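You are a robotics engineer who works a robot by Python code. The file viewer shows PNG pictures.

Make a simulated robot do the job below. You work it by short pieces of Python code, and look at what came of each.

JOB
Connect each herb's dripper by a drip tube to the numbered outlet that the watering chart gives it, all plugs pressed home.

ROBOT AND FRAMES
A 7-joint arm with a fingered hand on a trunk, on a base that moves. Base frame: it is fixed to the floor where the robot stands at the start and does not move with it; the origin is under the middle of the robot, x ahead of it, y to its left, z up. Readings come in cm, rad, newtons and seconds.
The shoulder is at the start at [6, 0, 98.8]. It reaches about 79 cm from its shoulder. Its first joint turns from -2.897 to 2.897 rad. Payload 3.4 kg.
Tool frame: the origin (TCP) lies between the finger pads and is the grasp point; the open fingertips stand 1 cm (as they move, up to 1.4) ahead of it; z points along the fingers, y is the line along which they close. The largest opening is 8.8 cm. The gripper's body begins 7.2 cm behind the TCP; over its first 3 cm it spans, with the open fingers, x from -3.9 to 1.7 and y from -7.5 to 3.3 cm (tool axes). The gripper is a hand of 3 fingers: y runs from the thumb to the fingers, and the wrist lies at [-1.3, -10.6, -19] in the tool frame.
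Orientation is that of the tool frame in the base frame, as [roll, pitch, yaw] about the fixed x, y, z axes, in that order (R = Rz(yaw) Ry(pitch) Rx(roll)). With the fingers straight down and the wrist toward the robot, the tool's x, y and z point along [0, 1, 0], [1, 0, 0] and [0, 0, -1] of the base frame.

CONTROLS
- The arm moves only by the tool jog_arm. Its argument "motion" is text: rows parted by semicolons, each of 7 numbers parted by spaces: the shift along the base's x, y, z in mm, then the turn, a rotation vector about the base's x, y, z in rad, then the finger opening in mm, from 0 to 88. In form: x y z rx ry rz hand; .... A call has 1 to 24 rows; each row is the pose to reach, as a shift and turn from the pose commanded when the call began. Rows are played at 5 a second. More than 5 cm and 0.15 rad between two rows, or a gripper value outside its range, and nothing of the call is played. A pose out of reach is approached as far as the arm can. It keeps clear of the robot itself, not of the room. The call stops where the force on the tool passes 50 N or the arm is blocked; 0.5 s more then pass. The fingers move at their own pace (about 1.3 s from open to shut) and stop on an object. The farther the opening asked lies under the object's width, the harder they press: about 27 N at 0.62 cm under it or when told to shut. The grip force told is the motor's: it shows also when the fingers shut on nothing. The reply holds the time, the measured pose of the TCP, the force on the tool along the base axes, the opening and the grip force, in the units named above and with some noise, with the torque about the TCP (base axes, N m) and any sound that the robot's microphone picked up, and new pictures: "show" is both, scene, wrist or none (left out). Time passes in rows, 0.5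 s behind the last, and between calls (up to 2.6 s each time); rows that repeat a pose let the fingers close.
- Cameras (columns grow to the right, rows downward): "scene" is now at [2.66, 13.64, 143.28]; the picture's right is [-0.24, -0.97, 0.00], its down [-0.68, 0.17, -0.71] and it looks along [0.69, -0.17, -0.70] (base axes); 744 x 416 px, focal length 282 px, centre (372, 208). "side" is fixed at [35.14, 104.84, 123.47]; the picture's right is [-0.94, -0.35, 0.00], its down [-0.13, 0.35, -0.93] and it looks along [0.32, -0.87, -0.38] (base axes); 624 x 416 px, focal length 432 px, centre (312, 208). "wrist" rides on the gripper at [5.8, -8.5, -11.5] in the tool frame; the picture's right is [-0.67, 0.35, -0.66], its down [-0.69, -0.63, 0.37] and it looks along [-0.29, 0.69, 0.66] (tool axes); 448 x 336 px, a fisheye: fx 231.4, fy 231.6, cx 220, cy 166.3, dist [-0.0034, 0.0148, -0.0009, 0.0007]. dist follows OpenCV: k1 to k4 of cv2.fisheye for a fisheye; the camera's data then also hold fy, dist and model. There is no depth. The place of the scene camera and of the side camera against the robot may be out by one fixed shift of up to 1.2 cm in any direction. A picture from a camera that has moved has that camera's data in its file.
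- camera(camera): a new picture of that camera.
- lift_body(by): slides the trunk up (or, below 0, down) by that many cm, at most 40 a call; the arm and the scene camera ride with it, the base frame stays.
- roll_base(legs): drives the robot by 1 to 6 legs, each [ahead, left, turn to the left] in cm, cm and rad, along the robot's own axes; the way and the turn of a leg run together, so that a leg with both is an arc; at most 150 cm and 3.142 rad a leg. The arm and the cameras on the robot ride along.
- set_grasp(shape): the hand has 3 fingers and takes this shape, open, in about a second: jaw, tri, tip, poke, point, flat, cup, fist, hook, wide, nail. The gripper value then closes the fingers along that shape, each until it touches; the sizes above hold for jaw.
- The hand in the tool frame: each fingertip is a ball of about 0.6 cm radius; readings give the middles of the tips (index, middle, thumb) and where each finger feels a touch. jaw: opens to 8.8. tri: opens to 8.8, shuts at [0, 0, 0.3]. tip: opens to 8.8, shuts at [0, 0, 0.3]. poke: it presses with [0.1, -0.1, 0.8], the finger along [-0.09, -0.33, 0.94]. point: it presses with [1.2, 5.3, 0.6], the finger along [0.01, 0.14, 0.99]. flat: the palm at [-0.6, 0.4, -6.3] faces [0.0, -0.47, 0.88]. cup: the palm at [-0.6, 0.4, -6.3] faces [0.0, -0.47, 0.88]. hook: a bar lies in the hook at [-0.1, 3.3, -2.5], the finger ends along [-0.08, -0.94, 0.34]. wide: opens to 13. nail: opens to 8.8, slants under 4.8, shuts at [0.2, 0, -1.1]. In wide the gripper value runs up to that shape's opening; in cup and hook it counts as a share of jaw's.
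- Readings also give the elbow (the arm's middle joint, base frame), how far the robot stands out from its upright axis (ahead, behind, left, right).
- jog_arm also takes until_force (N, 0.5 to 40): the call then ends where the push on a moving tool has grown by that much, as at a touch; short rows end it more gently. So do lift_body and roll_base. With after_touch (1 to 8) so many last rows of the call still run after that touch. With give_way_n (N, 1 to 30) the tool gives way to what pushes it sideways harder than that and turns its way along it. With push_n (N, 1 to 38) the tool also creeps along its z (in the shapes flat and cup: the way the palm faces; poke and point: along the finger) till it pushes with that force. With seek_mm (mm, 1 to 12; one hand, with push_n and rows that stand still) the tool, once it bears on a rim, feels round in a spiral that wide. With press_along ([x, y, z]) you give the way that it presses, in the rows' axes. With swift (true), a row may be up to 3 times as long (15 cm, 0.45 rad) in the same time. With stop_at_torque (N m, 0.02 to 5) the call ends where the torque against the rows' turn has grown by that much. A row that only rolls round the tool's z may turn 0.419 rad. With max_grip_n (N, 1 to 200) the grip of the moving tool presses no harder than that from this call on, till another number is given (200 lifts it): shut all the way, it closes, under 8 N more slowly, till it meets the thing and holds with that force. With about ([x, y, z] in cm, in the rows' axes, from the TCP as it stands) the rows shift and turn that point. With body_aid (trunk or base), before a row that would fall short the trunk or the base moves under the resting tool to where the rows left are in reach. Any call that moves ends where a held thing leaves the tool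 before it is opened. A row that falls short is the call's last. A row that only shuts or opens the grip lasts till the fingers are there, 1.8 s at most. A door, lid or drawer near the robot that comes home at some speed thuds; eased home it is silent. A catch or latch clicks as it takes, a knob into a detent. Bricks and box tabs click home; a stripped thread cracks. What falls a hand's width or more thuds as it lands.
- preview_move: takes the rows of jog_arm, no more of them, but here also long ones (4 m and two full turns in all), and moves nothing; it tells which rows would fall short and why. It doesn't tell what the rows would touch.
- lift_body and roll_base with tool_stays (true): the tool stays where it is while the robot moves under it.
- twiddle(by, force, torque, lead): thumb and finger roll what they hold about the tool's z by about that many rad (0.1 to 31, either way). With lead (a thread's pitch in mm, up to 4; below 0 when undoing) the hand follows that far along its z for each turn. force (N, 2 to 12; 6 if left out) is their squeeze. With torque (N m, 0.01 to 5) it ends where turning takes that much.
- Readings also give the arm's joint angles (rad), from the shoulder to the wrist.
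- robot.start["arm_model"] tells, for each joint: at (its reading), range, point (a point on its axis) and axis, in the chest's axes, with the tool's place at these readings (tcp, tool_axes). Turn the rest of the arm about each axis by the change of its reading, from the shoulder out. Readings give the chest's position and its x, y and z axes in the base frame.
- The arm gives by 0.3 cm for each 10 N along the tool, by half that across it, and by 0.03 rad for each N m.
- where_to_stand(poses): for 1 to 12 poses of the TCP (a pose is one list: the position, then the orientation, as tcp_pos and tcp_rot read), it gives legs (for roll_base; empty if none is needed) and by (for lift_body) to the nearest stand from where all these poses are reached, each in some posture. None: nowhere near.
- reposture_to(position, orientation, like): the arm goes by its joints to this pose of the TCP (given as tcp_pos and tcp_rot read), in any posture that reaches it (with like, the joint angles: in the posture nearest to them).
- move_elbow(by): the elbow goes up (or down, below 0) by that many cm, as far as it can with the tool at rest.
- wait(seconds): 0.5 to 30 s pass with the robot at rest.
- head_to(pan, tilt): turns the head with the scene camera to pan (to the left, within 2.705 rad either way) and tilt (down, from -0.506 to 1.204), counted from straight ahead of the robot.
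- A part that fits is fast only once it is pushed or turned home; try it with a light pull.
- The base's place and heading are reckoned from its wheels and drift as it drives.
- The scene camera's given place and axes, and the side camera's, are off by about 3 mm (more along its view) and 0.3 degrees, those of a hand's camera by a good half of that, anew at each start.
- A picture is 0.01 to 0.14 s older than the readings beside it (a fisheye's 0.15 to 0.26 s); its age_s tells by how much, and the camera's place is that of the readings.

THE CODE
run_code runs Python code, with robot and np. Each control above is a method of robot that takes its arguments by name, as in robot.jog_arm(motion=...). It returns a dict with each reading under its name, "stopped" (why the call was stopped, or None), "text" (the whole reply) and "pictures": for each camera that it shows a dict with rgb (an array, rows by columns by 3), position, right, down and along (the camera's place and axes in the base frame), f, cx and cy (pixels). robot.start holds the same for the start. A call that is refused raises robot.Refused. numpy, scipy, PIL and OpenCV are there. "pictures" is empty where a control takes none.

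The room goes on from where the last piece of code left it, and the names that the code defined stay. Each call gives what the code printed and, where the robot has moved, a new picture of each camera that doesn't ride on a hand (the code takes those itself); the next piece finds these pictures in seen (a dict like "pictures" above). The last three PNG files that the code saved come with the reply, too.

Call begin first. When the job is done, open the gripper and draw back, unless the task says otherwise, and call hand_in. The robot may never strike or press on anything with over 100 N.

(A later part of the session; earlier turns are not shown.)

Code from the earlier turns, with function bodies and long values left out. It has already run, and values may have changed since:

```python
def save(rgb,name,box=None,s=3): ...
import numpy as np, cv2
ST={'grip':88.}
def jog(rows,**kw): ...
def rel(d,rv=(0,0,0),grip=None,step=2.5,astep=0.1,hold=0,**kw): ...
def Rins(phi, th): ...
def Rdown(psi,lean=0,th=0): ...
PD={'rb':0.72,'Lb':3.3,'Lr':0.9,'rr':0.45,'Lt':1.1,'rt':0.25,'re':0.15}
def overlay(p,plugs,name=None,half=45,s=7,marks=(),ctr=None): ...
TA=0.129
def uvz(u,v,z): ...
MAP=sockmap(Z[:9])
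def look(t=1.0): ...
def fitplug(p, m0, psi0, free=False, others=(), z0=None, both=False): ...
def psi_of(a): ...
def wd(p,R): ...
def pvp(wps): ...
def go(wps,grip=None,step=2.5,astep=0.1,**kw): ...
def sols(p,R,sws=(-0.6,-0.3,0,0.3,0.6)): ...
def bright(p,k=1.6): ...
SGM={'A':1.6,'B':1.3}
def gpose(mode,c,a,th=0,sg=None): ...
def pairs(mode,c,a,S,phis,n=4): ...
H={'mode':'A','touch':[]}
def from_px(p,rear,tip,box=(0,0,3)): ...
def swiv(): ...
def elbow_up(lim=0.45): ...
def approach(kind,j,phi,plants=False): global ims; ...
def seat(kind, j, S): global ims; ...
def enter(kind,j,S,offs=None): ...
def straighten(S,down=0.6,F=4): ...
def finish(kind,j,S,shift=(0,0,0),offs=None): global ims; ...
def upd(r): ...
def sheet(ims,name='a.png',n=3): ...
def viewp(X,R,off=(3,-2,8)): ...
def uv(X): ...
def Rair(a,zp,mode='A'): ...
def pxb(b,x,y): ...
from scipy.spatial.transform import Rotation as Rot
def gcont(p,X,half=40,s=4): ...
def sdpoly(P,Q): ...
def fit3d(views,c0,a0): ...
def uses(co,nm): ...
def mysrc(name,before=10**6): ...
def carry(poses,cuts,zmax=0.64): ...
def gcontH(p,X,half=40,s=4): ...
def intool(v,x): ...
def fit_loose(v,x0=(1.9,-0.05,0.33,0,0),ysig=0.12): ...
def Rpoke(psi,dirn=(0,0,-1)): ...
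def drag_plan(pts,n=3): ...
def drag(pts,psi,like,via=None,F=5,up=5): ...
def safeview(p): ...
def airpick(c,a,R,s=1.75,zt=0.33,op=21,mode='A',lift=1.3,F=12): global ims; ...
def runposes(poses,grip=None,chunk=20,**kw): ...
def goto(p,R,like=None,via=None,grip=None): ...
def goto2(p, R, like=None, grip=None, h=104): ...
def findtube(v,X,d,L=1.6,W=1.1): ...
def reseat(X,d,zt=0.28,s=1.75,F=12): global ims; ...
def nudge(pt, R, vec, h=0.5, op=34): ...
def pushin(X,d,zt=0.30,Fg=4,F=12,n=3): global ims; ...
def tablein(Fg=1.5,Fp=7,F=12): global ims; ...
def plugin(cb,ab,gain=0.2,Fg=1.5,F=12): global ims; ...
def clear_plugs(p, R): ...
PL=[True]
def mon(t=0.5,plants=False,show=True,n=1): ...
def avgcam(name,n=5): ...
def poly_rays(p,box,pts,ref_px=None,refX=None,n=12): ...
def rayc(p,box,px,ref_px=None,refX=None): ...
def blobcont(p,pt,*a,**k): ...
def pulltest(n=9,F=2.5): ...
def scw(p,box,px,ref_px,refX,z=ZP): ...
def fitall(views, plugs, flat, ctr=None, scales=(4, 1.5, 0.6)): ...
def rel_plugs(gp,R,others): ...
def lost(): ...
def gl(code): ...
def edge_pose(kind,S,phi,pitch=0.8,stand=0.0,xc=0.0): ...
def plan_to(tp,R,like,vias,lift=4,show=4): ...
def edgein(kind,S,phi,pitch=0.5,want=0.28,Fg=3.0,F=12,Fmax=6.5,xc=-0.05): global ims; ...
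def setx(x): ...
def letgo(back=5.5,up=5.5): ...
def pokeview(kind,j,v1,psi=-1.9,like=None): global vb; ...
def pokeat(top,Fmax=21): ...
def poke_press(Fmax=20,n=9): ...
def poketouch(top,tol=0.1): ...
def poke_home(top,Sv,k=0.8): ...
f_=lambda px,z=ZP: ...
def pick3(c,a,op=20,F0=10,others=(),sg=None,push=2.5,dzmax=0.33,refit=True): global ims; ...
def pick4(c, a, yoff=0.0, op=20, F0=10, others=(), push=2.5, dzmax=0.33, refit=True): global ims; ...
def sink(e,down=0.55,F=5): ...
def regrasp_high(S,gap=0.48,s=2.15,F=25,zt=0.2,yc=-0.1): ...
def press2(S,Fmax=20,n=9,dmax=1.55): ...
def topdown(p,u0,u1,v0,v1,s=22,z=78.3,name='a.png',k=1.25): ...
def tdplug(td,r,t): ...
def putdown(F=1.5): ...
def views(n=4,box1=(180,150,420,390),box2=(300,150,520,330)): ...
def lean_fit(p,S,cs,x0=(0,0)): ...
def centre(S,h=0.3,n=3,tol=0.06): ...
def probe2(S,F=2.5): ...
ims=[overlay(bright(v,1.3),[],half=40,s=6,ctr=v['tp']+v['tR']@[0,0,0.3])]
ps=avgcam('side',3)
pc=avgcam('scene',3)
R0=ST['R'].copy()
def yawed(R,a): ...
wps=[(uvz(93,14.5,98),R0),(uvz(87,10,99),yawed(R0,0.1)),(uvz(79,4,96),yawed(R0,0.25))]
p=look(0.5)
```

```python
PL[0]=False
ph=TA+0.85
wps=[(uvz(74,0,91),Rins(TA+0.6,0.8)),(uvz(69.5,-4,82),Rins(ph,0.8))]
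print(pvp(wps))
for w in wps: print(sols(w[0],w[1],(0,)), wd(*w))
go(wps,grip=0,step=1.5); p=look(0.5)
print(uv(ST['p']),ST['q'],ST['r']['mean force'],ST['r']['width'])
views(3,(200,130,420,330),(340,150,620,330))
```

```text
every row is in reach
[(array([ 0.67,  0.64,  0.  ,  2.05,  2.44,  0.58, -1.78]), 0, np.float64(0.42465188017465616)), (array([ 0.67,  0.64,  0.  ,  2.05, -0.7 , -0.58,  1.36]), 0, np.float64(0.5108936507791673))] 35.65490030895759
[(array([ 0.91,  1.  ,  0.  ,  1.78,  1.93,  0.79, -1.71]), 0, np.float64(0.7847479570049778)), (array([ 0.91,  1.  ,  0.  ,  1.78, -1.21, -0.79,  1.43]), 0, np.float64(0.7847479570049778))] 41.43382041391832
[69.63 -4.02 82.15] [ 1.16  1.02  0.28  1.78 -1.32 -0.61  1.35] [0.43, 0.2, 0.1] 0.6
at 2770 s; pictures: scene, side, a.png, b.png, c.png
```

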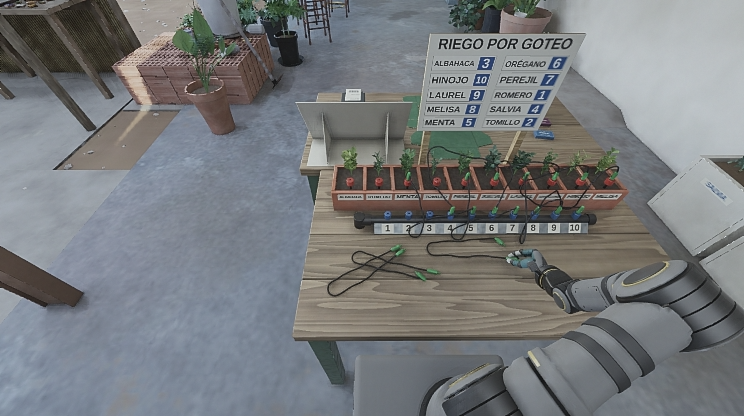

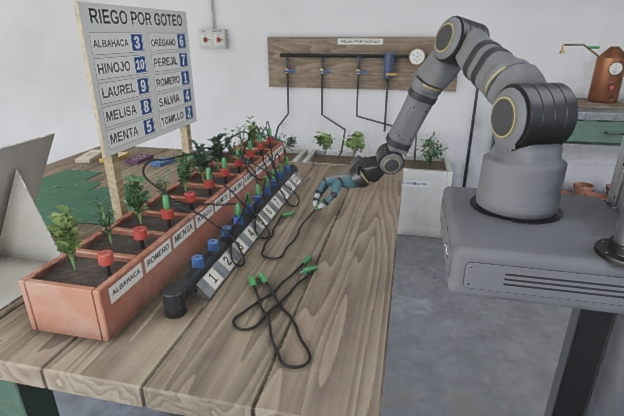

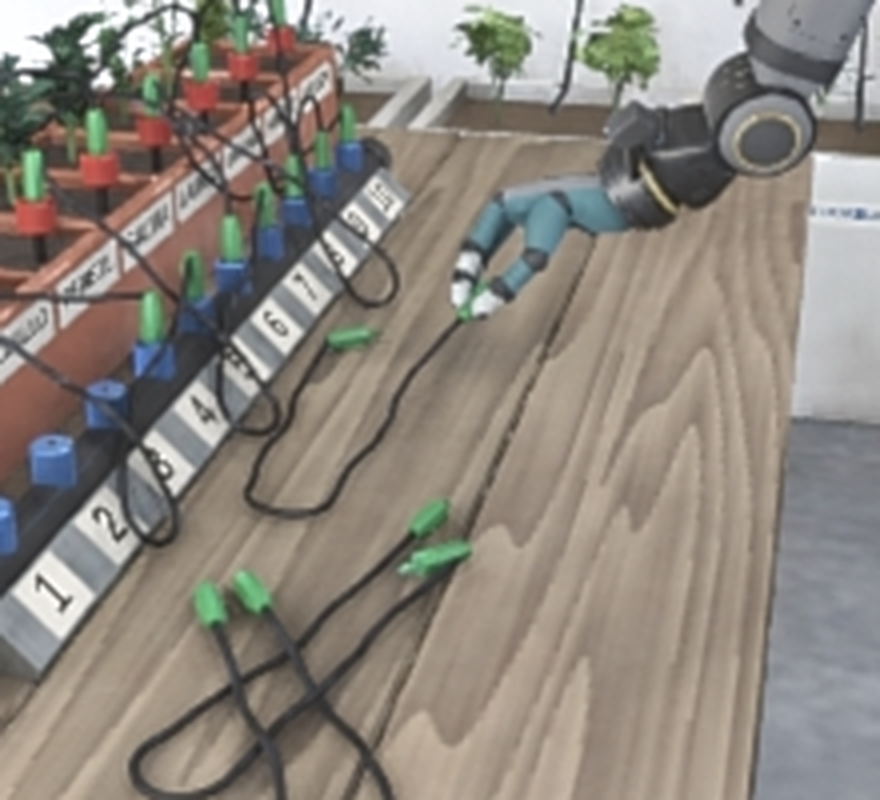

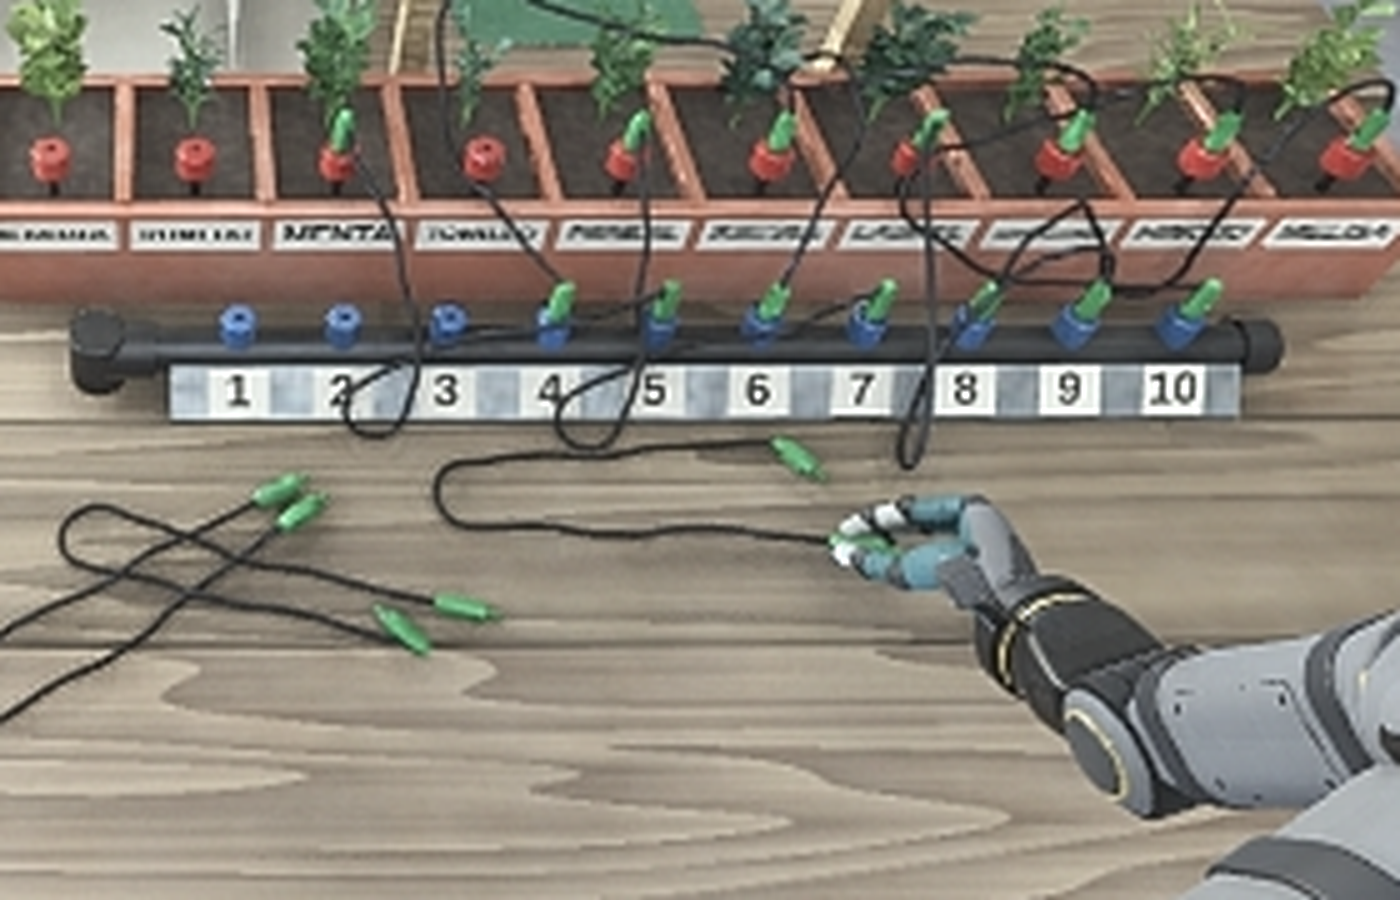

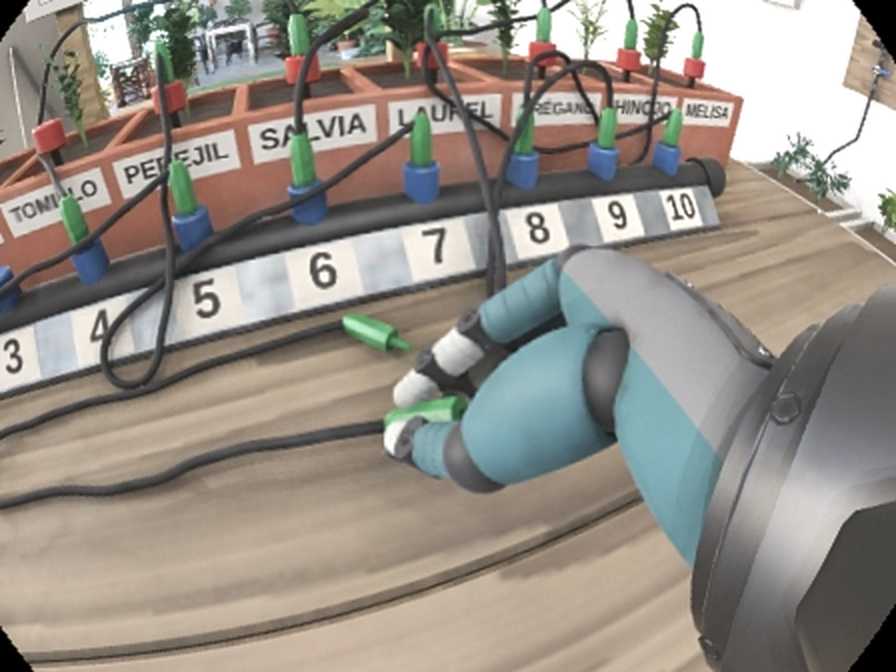

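```python
r=jog([[0,0,-8,0,0,0,0],[0,0,-16,0,0,0,0]]+[[0,0,-16-1.0*(i+1),0,0,0,0] for i in range(18)],until_force=1.5); look(0.5)
print(r['stopped'],uv(ST['p']),ST['r']['mean force'])
jog([[0,0,0.5,0,0,0,14]]*4); p1=look(0.5)
rel([0,0,6],step=1.0,grip=22); p2=look(0.5)
save(bright(p1,1.3)['rgb'],'a.png',None,2); save(bright(p2,1.3)['rgb'],'b.png',None,2)
print(mysrc('topdown')); print(mysrc('tdplug')); print(mysrc('viewp')); print(mysrc('gpose')); print(mysrc('fitplug'))
```

```text
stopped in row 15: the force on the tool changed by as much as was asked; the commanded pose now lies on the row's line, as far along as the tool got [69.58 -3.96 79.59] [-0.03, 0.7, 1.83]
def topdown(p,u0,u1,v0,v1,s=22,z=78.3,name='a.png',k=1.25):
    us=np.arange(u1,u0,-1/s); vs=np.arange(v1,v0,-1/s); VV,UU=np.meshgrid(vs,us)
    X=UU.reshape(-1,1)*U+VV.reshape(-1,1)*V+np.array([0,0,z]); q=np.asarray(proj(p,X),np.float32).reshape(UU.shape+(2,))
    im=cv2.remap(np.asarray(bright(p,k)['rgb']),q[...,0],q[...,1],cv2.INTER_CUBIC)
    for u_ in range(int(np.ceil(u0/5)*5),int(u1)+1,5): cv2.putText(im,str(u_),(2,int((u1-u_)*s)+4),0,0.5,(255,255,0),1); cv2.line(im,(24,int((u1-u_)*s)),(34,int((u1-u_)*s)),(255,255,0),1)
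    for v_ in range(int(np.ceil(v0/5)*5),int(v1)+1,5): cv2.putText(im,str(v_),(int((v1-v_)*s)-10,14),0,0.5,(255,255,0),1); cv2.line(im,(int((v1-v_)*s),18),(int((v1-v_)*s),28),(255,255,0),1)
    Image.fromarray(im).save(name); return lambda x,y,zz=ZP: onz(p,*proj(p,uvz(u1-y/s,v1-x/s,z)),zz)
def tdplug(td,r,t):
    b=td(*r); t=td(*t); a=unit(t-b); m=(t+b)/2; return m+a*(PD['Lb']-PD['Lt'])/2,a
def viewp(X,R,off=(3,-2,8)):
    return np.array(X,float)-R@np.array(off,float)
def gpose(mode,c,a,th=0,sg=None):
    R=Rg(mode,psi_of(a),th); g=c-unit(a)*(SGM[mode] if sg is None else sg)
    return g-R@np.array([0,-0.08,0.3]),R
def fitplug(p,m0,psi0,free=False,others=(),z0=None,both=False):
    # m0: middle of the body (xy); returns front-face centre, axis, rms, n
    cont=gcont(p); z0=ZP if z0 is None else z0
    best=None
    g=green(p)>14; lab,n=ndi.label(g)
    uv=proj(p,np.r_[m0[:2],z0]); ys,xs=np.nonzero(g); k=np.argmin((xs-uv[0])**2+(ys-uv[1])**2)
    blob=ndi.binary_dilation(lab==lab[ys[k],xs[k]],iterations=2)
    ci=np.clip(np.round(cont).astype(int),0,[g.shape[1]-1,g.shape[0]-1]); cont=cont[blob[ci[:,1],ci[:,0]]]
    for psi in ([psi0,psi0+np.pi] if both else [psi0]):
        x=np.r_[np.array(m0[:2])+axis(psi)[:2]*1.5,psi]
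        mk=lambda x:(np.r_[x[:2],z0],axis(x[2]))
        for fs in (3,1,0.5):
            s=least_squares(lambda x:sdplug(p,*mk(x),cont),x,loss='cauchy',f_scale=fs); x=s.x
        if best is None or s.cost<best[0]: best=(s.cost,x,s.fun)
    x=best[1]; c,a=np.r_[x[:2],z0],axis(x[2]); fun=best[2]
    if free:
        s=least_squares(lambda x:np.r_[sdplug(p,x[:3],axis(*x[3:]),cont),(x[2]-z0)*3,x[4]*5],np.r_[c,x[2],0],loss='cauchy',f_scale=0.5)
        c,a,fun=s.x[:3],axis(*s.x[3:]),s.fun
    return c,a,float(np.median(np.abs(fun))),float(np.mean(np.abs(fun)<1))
at 2778 s; pictures: scene, side, a.png, b.png
```

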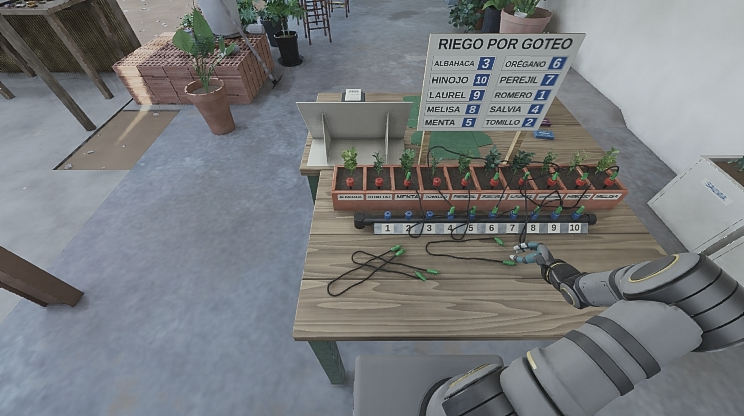

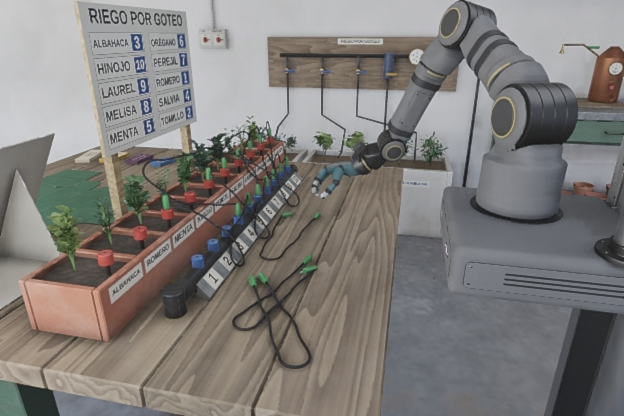

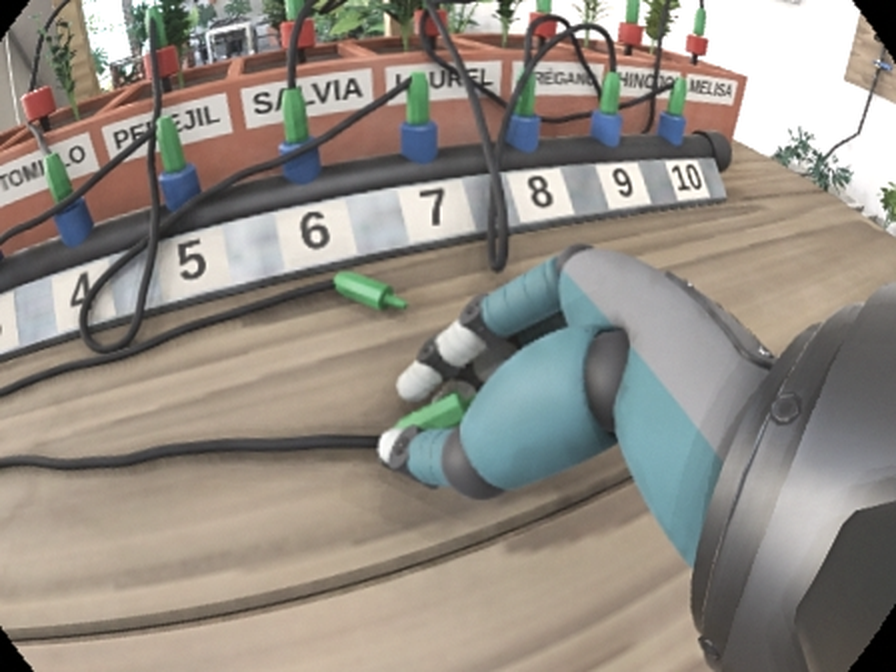

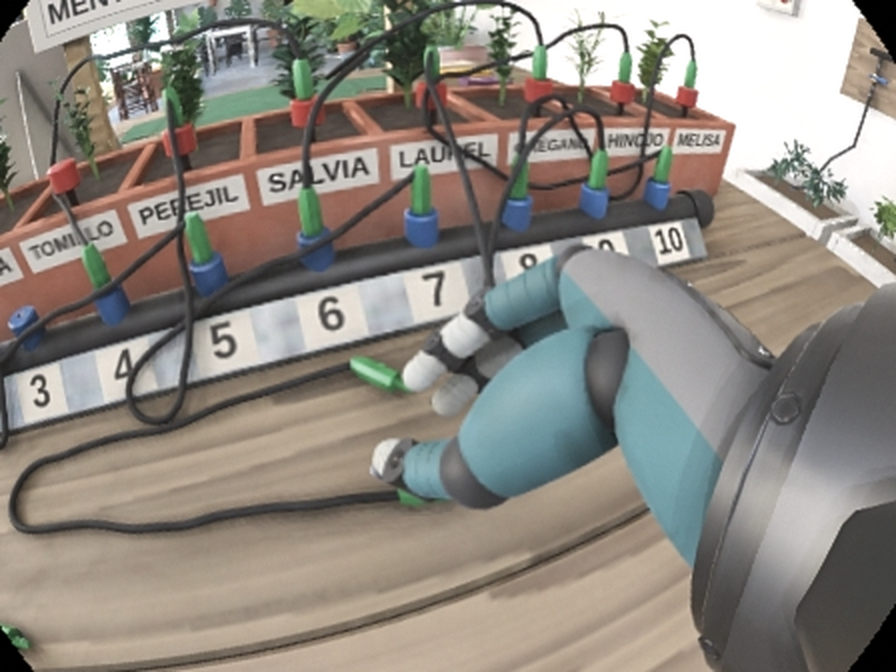

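```python
rel([0,0,8])
R=Rdown(-1.9,0.1)
tp=uvz(70,-6,90)
print(sols(tp,R,(0,)))
v1=goto2(tp,R,like=(0,-1,0),grip=22)
print(ST['q'])
td=topdown(v1,60,88,-16,22,s=28)
save(bright(v1,1.3)['rgb'],'b.png',None,2)
```

```text
[(array([ 0.67,  0.63,  0.  ,  1.77,  0.5 ,  0.23, -0.67]), 0, np.float64(0.7912878761964877)), (array([ 0.67,  0.63,  0.  ,  1.77, -2.64, -0.23,  2.47]), 0, np.float64(0.22002302160331988))]
joint path: lowest z, farthest u (np.float64(102.9), np.float64(75.7))
q [ 0.73  0.63  0.09  1.77  0.29  0.22 -0.49]
[ 0.73  0.63  0.09  1.77  0.29  0.22 -0.49]
at 2787 s; pictures: scene, side, a.png, b.png
```

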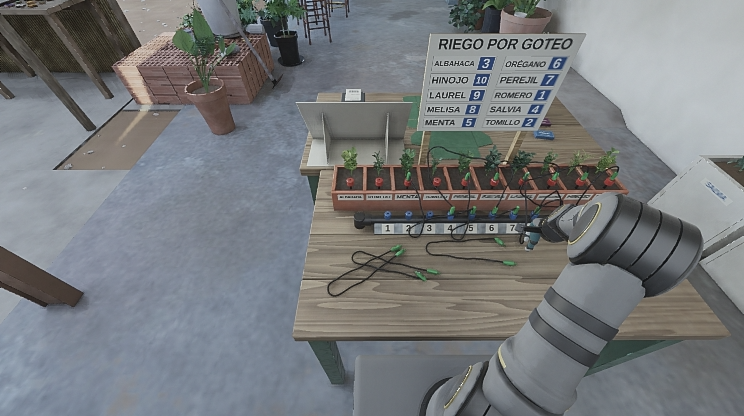

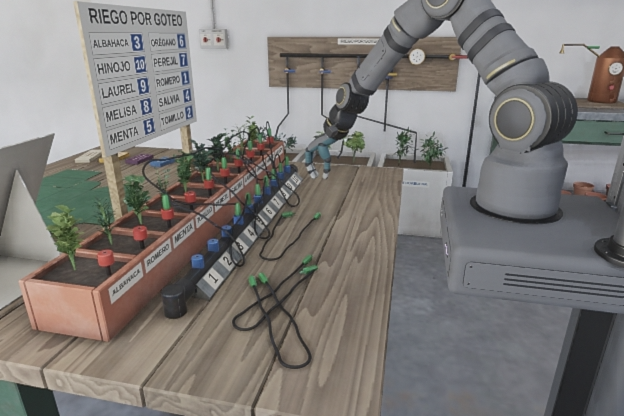

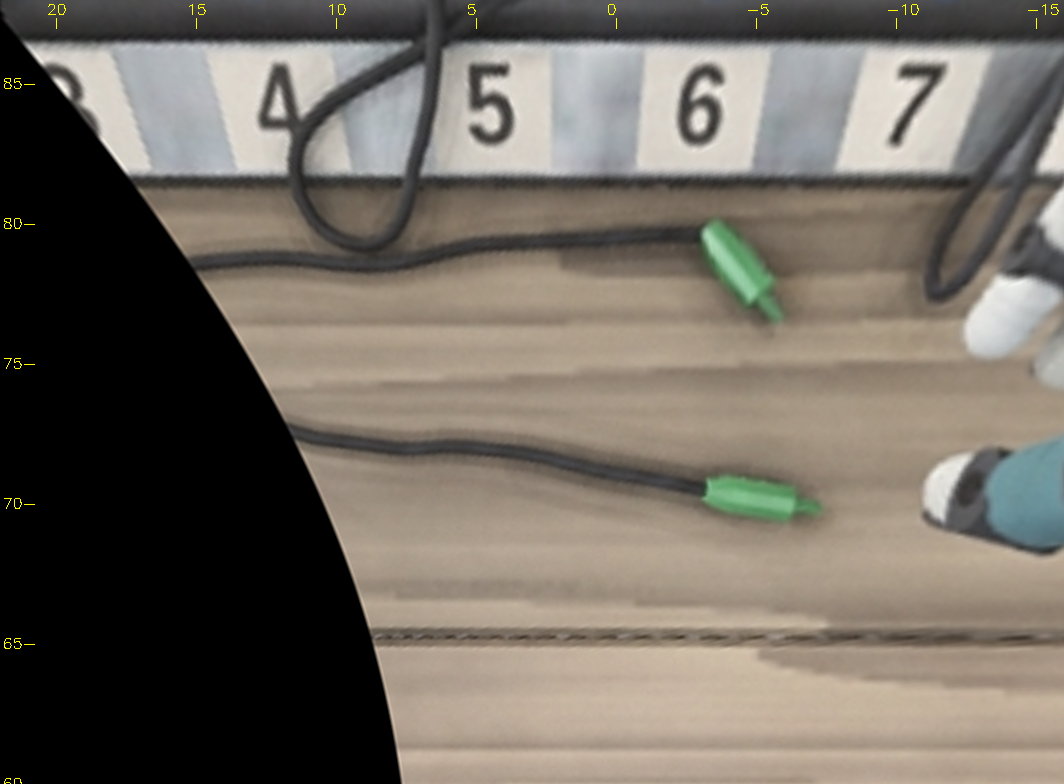

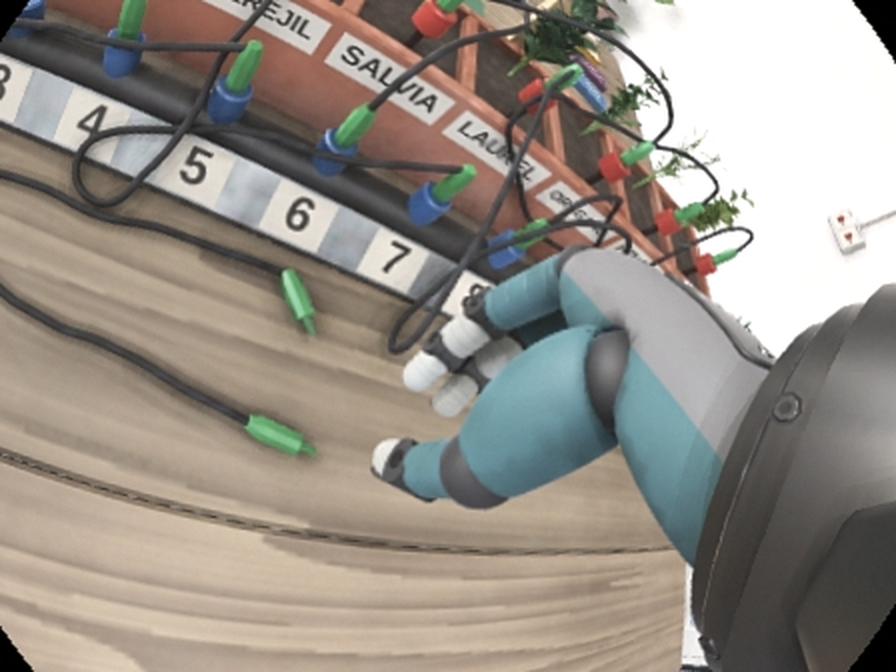

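```python
for n in ['regrasp_high','press2','sink','probe','probe2','centre','approach','sock_offset','letgo','checkhome','mon','setx','intool','Rg','Rgrasp','Ri_']:
    try: print(mysrc(n))
    except Exception as e: print(n,'ERR',e)
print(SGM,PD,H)
```

```text
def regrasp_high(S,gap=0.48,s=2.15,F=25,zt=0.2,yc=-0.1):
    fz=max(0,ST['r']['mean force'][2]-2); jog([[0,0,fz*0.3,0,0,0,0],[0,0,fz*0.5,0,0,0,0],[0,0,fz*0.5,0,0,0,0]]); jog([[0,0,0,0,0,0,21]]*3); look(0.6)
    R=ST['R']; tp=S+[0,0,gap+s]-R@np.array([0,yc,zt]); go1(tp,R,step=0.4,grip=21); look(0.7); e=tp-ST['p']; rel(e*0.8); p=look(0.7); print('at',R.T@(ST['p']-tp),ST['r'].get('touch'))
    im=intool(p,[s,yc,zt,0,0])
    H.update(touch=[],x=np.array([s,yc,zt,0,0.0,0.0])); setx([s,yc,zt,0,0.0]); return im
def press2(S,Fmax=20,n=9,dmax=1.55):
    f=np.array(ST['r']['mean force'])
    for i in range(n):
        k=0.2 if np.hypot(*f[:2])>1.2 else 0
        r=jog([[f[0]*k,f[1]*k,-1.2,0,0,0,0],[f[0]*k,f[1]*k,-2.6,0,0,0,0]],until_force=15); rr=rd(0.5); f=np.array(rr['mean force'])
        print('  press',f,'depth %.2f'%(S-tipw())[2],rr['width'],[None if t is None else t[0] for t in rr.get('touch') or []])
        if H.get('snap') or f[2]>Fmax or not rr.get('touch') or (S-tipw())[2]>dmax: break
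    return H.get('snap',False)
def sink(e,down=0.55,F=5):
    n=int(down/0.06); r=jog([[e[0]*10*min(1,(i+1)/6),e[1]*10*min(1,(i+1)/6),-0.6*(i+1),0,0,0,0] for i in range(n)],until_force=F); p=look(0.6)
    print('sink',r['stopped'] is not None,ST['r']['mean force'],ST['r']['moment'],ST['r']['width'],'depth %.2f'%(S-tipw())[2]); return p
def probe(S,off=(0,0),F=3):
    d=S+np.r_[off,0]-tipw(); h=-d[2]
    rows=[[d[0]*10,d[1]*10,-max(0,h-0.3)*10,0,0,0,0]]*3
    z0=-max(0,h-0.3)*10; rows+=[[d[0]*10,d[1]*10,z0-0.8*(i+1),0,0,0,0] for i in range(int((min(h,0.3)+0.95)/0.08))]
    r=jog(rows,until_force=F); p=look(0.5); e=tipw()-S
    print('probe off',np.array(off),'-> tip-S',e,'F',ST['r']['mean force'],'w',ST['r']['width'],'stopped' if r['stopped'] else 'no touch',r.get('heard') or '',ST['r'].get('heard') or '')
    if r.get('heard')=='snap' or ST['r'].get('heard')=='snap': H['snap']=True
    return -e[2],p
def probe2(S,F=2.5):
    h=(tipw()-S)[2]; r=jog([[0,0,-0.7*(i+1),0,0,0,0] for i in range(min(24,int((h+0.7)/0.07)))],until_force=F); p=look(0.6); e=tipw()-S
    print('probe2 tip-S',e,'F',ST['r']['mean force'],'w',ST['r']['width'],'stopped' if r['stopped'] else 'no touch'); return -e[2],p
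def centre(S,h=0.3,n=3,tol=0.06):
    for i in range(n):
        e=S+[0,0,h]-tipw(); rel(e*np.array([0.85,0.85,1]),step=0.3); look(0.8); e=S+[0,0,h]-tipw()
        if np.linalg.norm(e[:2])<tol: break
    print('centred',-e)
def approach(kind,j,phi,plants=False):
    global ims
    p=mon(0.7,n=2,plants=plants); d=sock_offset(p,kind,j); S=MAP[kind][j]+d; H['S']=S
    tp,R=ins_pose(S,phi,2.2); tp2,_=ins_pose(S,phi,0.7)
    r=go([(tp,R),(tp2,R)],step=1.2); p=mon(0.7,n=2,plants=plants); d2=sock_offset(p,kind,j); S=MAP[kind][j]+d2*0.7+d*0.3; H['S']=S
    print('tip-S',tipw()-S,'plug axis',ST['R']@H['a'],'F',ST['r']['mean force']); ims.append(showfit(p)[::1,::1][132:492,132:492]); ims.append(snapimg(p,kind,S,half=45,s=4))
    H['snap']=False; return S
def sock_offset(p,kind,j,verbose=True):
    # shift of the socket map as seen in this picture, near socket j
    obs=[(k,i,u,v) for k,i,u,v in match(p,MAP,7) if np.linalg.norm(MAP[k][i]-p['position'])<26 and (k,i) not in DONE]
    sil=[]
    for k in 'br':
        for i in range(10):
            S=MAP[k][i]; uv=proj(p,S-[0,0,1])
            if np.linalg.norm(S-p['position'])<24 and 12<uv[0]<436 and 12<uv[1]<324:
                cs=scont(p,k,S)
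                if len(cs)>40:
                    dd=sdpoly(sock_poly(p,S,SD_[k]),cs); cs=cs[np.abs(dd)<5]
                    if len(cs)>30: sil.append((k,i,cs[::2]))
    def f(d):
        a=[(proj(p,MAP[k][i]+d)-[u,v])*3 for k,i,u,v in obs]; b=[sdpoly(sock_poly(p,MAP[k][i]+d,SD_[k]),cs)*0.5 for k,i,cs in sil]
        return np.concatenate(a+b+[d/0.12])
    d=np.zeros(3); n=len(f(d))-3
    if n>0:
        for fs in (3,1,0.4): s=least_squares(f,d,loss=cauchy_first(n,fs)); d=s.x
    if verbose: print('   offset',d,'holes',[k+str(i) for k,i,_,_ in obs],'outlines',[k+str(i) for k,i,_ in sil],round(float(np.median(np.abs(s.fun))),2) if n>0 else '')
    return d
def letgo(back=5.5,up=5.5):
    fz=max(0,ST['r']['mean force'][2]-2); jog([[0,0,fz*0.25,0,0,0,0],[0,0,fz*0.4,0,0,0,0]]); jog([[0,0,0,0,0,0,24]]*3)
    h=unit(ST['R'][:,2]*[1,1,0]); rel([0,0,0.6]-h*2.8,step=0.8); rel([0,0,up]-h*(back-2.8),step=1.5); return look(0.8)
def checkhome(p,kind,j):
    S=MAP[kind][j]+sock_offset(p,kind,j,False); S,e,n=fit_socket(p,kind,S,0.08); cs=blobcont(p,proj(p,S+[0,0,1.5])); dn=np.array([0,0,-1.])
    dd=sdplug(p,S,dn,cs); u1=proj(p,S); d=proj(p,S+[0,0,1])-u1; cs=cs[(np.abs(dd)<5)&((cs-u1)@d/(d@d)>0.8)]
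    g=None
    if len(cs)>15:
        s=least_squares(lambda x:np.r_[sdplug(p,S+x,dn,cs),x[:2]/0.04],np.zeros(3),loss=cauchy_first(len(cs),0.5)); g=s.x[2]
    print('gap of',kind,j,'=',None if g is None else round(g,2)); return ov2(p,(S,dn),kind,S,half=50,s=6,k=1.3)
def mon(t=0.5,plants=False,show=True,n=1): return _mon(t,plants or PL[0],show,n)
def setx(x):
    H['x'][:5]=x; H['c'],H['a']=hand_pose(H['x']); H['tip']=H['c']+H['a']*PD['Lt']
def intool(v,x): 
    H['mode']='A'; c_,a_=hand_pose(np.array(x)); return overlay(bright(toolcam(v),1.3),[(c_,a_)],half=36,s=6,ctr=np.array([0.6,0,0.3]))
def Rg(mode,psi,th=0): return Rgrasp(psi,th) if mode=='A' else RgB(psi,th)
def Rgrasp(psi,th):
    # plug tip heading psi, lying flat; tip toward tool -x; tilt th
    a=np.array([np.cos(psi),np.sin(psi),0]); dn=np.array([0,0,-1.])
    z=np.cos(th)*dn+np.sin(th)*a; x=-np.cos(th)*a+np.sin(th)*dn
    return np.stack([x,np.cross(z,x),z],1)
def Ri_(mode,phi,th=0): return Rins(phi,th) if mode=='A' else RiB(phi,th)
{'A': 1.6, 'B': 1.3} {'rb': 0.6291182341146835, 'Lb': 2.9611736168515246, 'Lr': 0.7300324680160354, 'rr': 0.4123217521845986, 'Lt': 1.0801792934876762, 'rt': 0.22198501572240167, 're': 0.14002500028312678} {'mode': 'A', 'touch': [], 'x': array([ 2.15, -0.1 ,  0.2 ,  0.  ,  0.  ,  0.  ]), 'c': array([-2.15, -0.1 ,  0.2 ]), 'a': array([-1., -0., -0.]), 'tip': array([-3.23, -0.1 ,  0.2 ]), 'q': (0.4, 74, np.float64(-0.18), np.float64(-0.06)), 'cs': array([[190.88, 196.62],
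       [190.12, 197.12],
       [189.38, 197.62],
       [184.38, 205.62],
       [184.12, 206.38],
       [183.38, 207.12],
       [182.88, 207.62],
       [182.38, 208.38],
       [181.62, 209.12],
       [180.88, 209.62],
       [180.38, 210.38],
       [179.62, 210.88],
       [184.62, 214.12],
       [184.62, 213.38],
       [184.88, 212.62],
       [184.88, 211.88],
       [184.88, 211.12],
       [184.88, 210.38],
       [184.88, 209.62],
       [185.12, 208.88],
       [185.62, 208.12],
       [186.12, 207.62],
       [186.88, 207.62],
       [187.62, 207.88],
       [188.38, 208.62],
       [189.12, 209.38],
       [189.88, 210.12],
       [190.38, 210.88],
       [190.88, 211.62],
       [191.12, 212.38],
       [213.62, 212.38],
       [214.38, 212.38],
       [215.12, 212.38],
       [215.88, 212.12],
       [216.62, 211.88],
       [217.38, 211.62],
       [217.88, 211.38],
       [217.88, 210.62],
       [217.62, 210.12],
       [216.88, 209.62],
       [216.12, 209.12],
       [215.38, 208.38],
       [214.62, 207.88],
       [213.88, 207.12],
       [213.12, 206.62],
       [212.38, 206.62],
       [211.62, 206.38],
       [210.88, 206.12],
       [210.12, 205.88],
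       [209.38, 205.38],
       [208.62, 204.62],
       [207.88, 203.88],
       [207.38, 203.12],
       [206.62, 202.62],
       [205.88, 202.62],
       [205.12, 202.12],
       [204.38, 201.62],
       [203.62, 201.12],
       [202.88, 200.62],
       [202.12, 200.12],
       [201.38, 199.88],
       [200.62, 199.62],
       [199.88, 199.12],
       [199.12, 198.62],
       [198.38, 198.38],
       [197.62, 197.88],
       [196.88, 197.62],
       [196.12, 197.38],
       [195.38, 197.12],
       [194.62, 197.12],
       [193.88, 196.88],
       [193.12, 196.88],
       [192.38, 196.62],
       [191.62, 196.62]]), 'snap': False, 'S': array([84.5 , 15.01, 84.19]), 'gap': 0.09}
at 2787 s; pictures: none, as the robot has not moved
```

```python
for n in ['regrasp_high','press2','sink','probe','probe2']:
    try: print(mysrc(n))
    except Exception as e: print(n,'ERR',e)
```

```text
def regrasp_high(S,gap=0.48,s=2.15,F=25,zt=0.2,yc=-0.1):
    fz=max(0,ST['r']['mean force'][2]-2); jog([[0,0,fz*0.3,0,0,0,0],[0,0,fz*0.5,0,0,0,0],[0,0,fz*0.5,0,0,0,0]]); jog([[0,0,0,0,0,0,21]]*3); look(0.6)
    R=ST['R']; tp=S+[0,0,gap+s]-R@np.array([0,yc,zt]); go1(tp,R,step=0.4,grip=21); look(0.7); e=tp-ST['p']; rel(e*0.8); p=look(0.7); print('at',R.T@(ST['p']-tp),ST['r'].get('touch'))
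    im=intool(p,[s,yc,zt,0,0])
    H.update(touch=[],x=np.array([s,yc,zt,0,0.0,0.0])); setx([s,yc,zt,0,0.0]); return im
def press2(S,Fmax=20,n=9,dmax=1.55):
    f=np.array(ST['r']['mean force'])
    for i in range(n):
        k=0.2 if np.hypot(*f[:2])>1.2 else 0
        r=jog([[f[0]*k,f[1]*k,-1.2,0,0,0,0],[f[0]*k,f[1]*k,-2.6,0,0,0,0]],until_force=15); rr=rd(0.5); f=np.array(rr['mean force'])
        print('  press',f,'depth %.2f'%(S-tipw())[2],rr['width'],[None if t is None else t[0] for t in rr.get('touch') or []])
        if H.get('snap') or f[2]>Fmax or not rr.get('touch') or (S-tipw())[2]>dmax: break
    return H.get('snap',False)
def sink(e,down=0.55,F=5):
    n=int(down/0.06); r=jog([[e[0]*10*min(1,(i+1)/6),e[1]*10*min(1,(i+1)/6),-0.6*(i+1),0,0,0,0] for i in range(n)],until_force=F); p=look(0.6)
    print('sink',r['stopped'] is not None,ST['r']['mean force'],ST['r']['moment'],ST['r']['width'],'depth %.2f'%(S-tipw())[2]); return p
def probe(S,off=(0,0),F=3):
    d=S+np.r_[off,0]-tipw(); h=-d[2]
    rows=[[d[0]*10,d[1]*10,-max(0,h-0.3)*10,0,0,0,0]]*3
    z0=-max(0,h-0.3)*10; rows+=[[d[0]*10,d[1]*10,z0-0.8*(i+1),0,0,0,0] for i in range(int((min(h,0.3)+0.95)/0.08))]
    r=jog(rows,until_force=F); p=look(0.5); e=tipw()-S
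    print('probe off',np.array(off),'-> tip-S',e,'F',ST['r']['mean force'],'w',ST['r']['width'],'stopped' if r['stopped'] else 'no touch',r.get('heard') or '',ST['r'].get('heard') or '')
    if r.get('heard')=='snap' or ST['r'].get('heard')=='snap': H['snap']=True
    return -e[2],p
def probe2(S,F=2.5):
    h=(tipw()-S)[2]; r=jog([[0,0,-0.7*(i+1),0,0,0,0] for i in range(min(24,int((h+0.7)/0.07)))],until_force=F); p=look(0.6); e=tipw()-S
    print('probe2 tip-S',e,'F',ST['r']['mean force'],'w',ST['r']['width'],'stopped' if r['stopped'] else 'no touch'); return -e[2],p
at 2787 s; pictures: none, as the robot has not moved
```

```python
c,a=tdplug(td,(707,491),(822,508)); c,a,r1,r2=fitplug(v1,c-a*1.5,psi_of(a)); print(uv(c),psi_of(a),r1,r2)
cL,aL=tdplug(td,(708,228),(780,321)); print(uv(cL),psi_of(aL))
S=MAP['r'][3]; print(uv(S))
o=pairs('A',c,a,S,[-0.2,-0.1,-0.3],n=6)
print(mysrc('jplan')); print(mysrc('best')); print(mysrc('report')); print(mysrc('sols')); print(mysrc('repost'))
```

```text
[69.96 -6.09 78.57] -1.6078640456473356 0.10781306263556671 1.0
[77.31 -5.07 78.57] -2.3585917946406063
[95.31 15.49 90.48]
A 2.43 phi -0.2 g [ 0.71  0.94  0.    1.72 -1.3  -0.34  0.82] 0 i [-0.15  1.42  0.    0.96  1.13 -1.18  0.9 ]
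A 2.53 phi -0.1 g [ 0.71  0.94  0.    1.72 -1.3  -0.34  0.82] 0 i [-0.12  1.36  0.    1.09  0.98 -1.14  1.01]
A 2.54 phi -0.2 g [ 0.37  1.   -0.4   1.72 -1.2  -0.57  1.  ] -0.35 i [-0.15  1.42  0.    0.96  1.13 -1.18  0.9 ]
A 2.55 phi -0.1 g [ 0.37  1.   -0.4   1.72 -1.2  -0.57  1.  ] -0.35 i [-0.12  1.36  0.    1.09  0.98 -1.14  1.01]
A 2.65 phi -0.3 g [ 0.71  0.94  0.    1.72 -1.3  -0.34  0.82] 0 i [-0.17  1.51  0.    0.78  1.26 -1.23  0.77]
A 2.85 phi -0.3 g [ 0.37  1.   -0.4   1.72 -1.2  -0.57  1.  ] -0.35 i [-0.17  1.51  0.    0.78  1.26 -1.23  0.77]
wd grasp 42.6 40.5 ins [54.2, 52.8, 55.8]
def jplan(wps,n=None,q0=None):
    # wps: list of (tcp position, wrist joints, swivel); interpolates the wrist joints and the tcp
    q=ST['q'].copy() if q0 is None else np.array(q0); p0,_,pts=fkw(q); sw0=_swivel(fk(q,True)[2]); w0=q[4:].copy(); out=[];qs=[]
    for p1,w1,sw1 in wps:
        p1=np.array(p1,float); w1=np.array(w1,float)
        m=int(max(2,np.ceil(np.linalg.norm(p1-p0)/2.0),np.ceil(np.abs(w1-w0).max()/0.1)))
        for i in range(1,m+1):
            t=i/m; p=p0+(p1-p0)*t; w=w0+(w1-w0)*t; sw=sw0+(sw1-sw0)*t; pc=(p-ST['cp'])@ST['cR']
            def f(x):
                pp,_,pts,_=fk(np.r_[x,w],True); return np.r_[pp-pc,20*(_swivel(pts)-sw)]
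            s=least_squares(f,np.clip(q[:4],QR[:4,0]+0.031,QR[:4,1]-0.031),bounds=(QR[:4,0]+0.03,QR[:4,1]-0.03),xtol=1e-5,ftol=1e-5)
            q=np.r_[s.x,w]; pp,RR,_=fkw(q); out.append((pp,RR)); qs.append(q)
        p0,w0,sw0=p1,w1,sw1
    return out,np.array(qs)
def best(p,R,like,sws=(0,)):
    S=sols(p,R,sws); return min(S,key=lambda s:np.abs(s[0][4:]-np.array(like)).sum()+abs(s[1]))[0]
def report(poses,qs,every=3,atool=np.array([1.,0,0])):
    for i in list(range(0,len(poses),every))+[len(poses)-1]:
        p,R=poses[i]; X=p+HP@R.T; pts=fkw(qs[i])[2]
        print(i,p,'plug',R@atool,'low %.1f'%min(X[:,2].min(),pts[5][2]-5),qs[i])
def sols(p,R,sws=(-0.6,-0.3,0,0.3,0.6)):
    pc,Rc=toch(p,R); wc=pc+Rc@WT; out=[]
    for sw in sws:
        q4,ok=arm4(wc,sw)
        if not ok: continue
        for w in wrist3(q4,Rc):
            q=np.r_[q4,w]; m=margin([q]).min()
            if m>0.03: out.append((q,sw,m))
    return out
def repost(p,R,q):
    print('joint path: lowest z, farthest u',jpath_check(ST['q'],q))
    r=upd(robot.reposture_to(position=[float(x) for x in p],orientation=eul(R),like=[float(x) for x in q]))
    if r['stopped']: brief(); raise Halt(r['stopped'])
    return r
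at 2787 s; pictures: none, as the robot has not moved
```

```python
gp,R=gpose('A',c,a)
v=goto2(gp+a*1.5+[0,0,4.5],R,like=(-1.3,-0.34,0.82),grip=20)
print(ST['q'])
c2,a2,r1,r2=fitplug(v,c-a*1.5,psi_of(a)); print(uv(c2),psi_of(a2),r1,r2)
sheet([overlay(bright(v,1.3),[(c2,a2)],half=50,s=6)],n=1)
```

```text
joint path: lowest z, farthest u (np.float64(103.0), np.float64(81.0))
q [ 1.04  0.87  0.36  1.74 -2.01 -0.15  1.33]
[ 1.04  0.87  0.36  1.74 -2.01 -0.15  1.33]
[69.93 -6.03 78.57] -1.6165350062185802 0.1308051041562384 1.0
at 2796 s; pictures: scene, side, a.png
```

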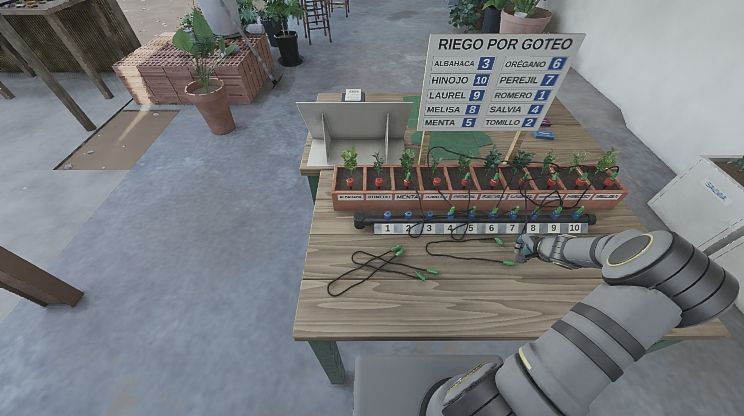

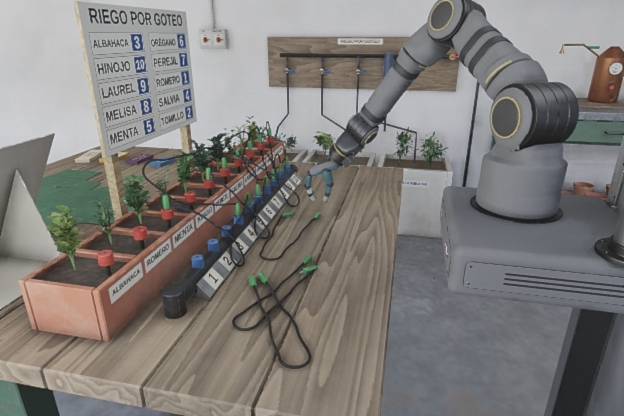

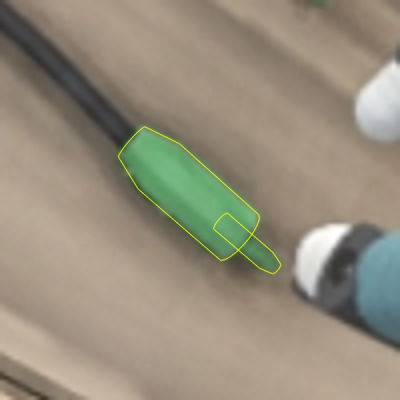

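```python
c,a=pick4(c2,a2,yoff=0,op=20,F0=10)
print(ST['q'],H['x'],ST['r']['width'])
sheet(ims)
```

```text
multi [([70.15, 2.57], -1.61)] 0.14
down dz 0.11 tool [-1.61 -0.24  0.41] [0.42, 0.27, 0.18] [[0.96, 1.69, 0.98], None, [0.33, -1.87, 0.97]] [None, None, [0.26, -1.88, 0.94]]
shut 0.53 9.8 [[0.43, 0.53, 0.21], [-0.82, 0.45, 0.29], [-0.05, -0.83, 0.14]] None
t 2806 w 0.61 g 10.4 x [ 1.61 -0.09  0.2   0.04 -0.11  0.11] tip [-2.67 -0.19  0.49] (0.21, 58, np.float64(-0.12), np.float64(-0.01)) 
t 2807 w 0.61 g 9.8 x [ 1.59 -0.12  0.17  0.01 -0.15  0.06] tip [-2.64 -0.14  0.58] (0.2, 59, np.float64(-0.14), np.float64(-0.03)) 
[ 1.2   1.01  0.58  1.74 -2.07  0.03  1.25] [ 1.59 -0.12  0.17  0.01 -0.15  0.06] 0.61
at 2807 s; pictures: scene, side, a.png
```

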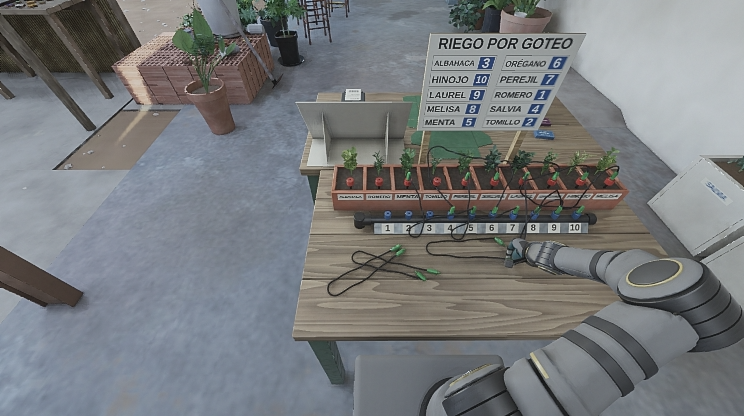

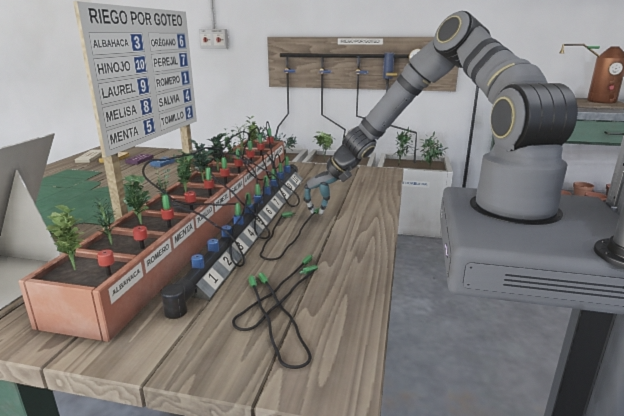

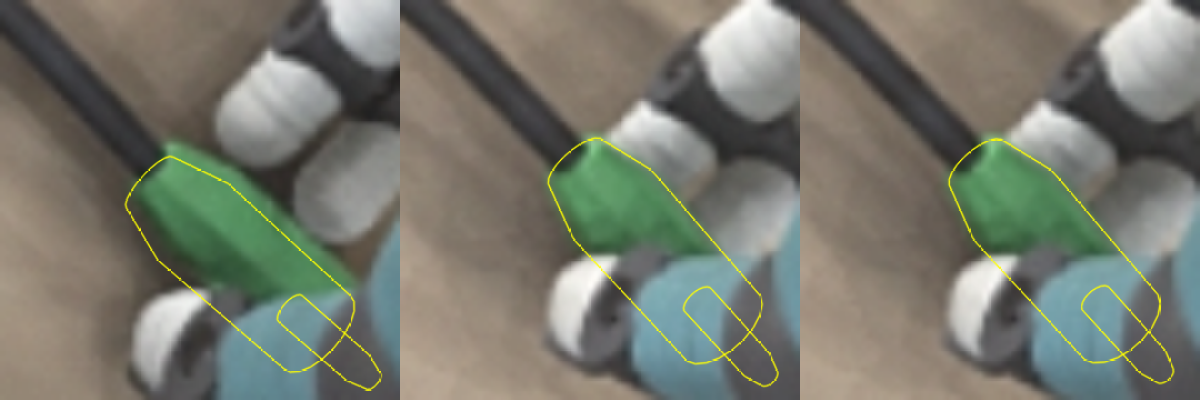

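```python
print(swiv())
rel([0,0,2.5],step=0.8)
r=upd(robot.move_elbow(by=4)); print(ST['q'],swiv(),r['stopped'])
mon(0.5); lost()
def cart(wps,n=None,step=2.0,astep=0.1):
    # wps: (p, heading, pitch); interpolates heading and pitch
    out=[]; 
    for (p0,h0,t0),(p1,h1,t1) in zip(wps[:-1],wps[1:]):
        m=int(max(1,np.ceil(np.linalg.norm(p1-p0)/step),np.ceil(np.hypot(h1-h0,t1-t0)/astep)))
        for i in range(1,m+1):
            t=i/m; out.append((p0+(p1-p0)*t,Rins(h0+(h1-h0)*t,t0+(t1-t0)*t)))
    return out
def follow(poses,sw=0,every=4):
    w=ST['q'][4:]; 
    for i,(p,R) in enumerate(poses):
        S_=sols(p,R,(sw,))
        if not S_: print(i,'no sol',uv(p),wd(p,R)); continue
        q,_,m=min(S_,key=lambda s:np.abs(s[0][4:]-w).sum()); j=np.abs(q[4:]-w).max(); w=q[4:]
        if i%every==0 or j>0.35 or i==len(poses)-1: print(i,uv(p),q,'m %.2f jump %.2f wd %.1f'%(m,j,wd(p,R)))
h0=np.arctan2(ST['R'][1,0],ST['R'][0,0]); print(h0)
W1=[(ST['p'],h0,np.pi/2),(uvz(71,2,92),h0,0.9),(uvz(73,9,98),h0-0.2,0.45),(uvz(74,13,101),0.6,0.25),(uvz(76,16,101),TA,0.15),(uvz(86,21,100),TA-0.1,0.15),(uvz(92,20,97.5),TA-0.15,0.15),(uvz(95,13,96),TA-0.15,0.15)]
poses=cart(W1); follow(poses); print(len(poses))
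```

```text
0.5042537497731251
[ 1.01  0.86  0.35  1.77 -1.7  -0.12  1.06] 0.27276434240934766 None
t 2810 w 0.61 g 9.9 x [ 1.58 -0.13  0.15  0.01 -0.15  0.11] tip [-2.63 -0.16  0.53] (0.25, 59, np.float64(-0.15), np.float64(-0.02)) 
1.5252549425241657
0 [70.38 -3.65 84.12] [ 0.73  0.8   0.    1.77 -1.68 -0.4   1.27] m 0.80 jump 0.28 wd 41.7
4 [70.79  0.12 89.37] [ 0.79  0.76  0.    1.71 -1.91 -0.76  1.69] m 0.85 jump 0.09 wd 42.7
8 [71.8  4.8 94.4] [ 0.8   0.72  0.    1.77 -1.76 -1.    1.86] m 0.79 jump 0.07 wd 41.6
12 [73.13  9.5  98.38] [ 0.73  0.62  0.    2.02 -1.37 -1.08  1.83] m 0.55 jump 0.13 wd 36.5
16 [73.62 11.5  99.88] [ 0.58  0.48  0.    2.33 -0.75 -1.05  1.61] m 0.24 jump 0.17 wd 29.3
20 [ 74.4  13.6 101. ] [ 0.24  0.43  0.    2.47  0.04 -1.15  1.42] m 0.10 jump 0.22 wd 25.8
24 [ 76.  16. 101.] [-0.15  0.56 -0.    2.31  0.84 -1.27  1.28] m 0.25 jump 0.18 wd 29.6
28 [ 82.67  19.33 100.33] [-0.25  0.73 -0.    1.96  1.06 -1.21  1.09] m 0.60 jump 0.05 wd 37.7
32 [89.   20.5  98.75] [-0.26  0.95  0.    1.58  1.18 -1.17  0.91] m 0.84 jump 0.04 wd 45.2
36 [93.5  16.5  96.75] [-0.16  1.12  0.    1.31  1.16 -1.09  0.83] m 0.92 jump 0.03 wd 49.6
38 [95. 13. 96.] [-0.08  1.18  0.    1.22  1.11 -1.03  0.82] m 0.88 jump 0.03 wd 50.8
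39
at 2810 s; pictures: scene, side
```

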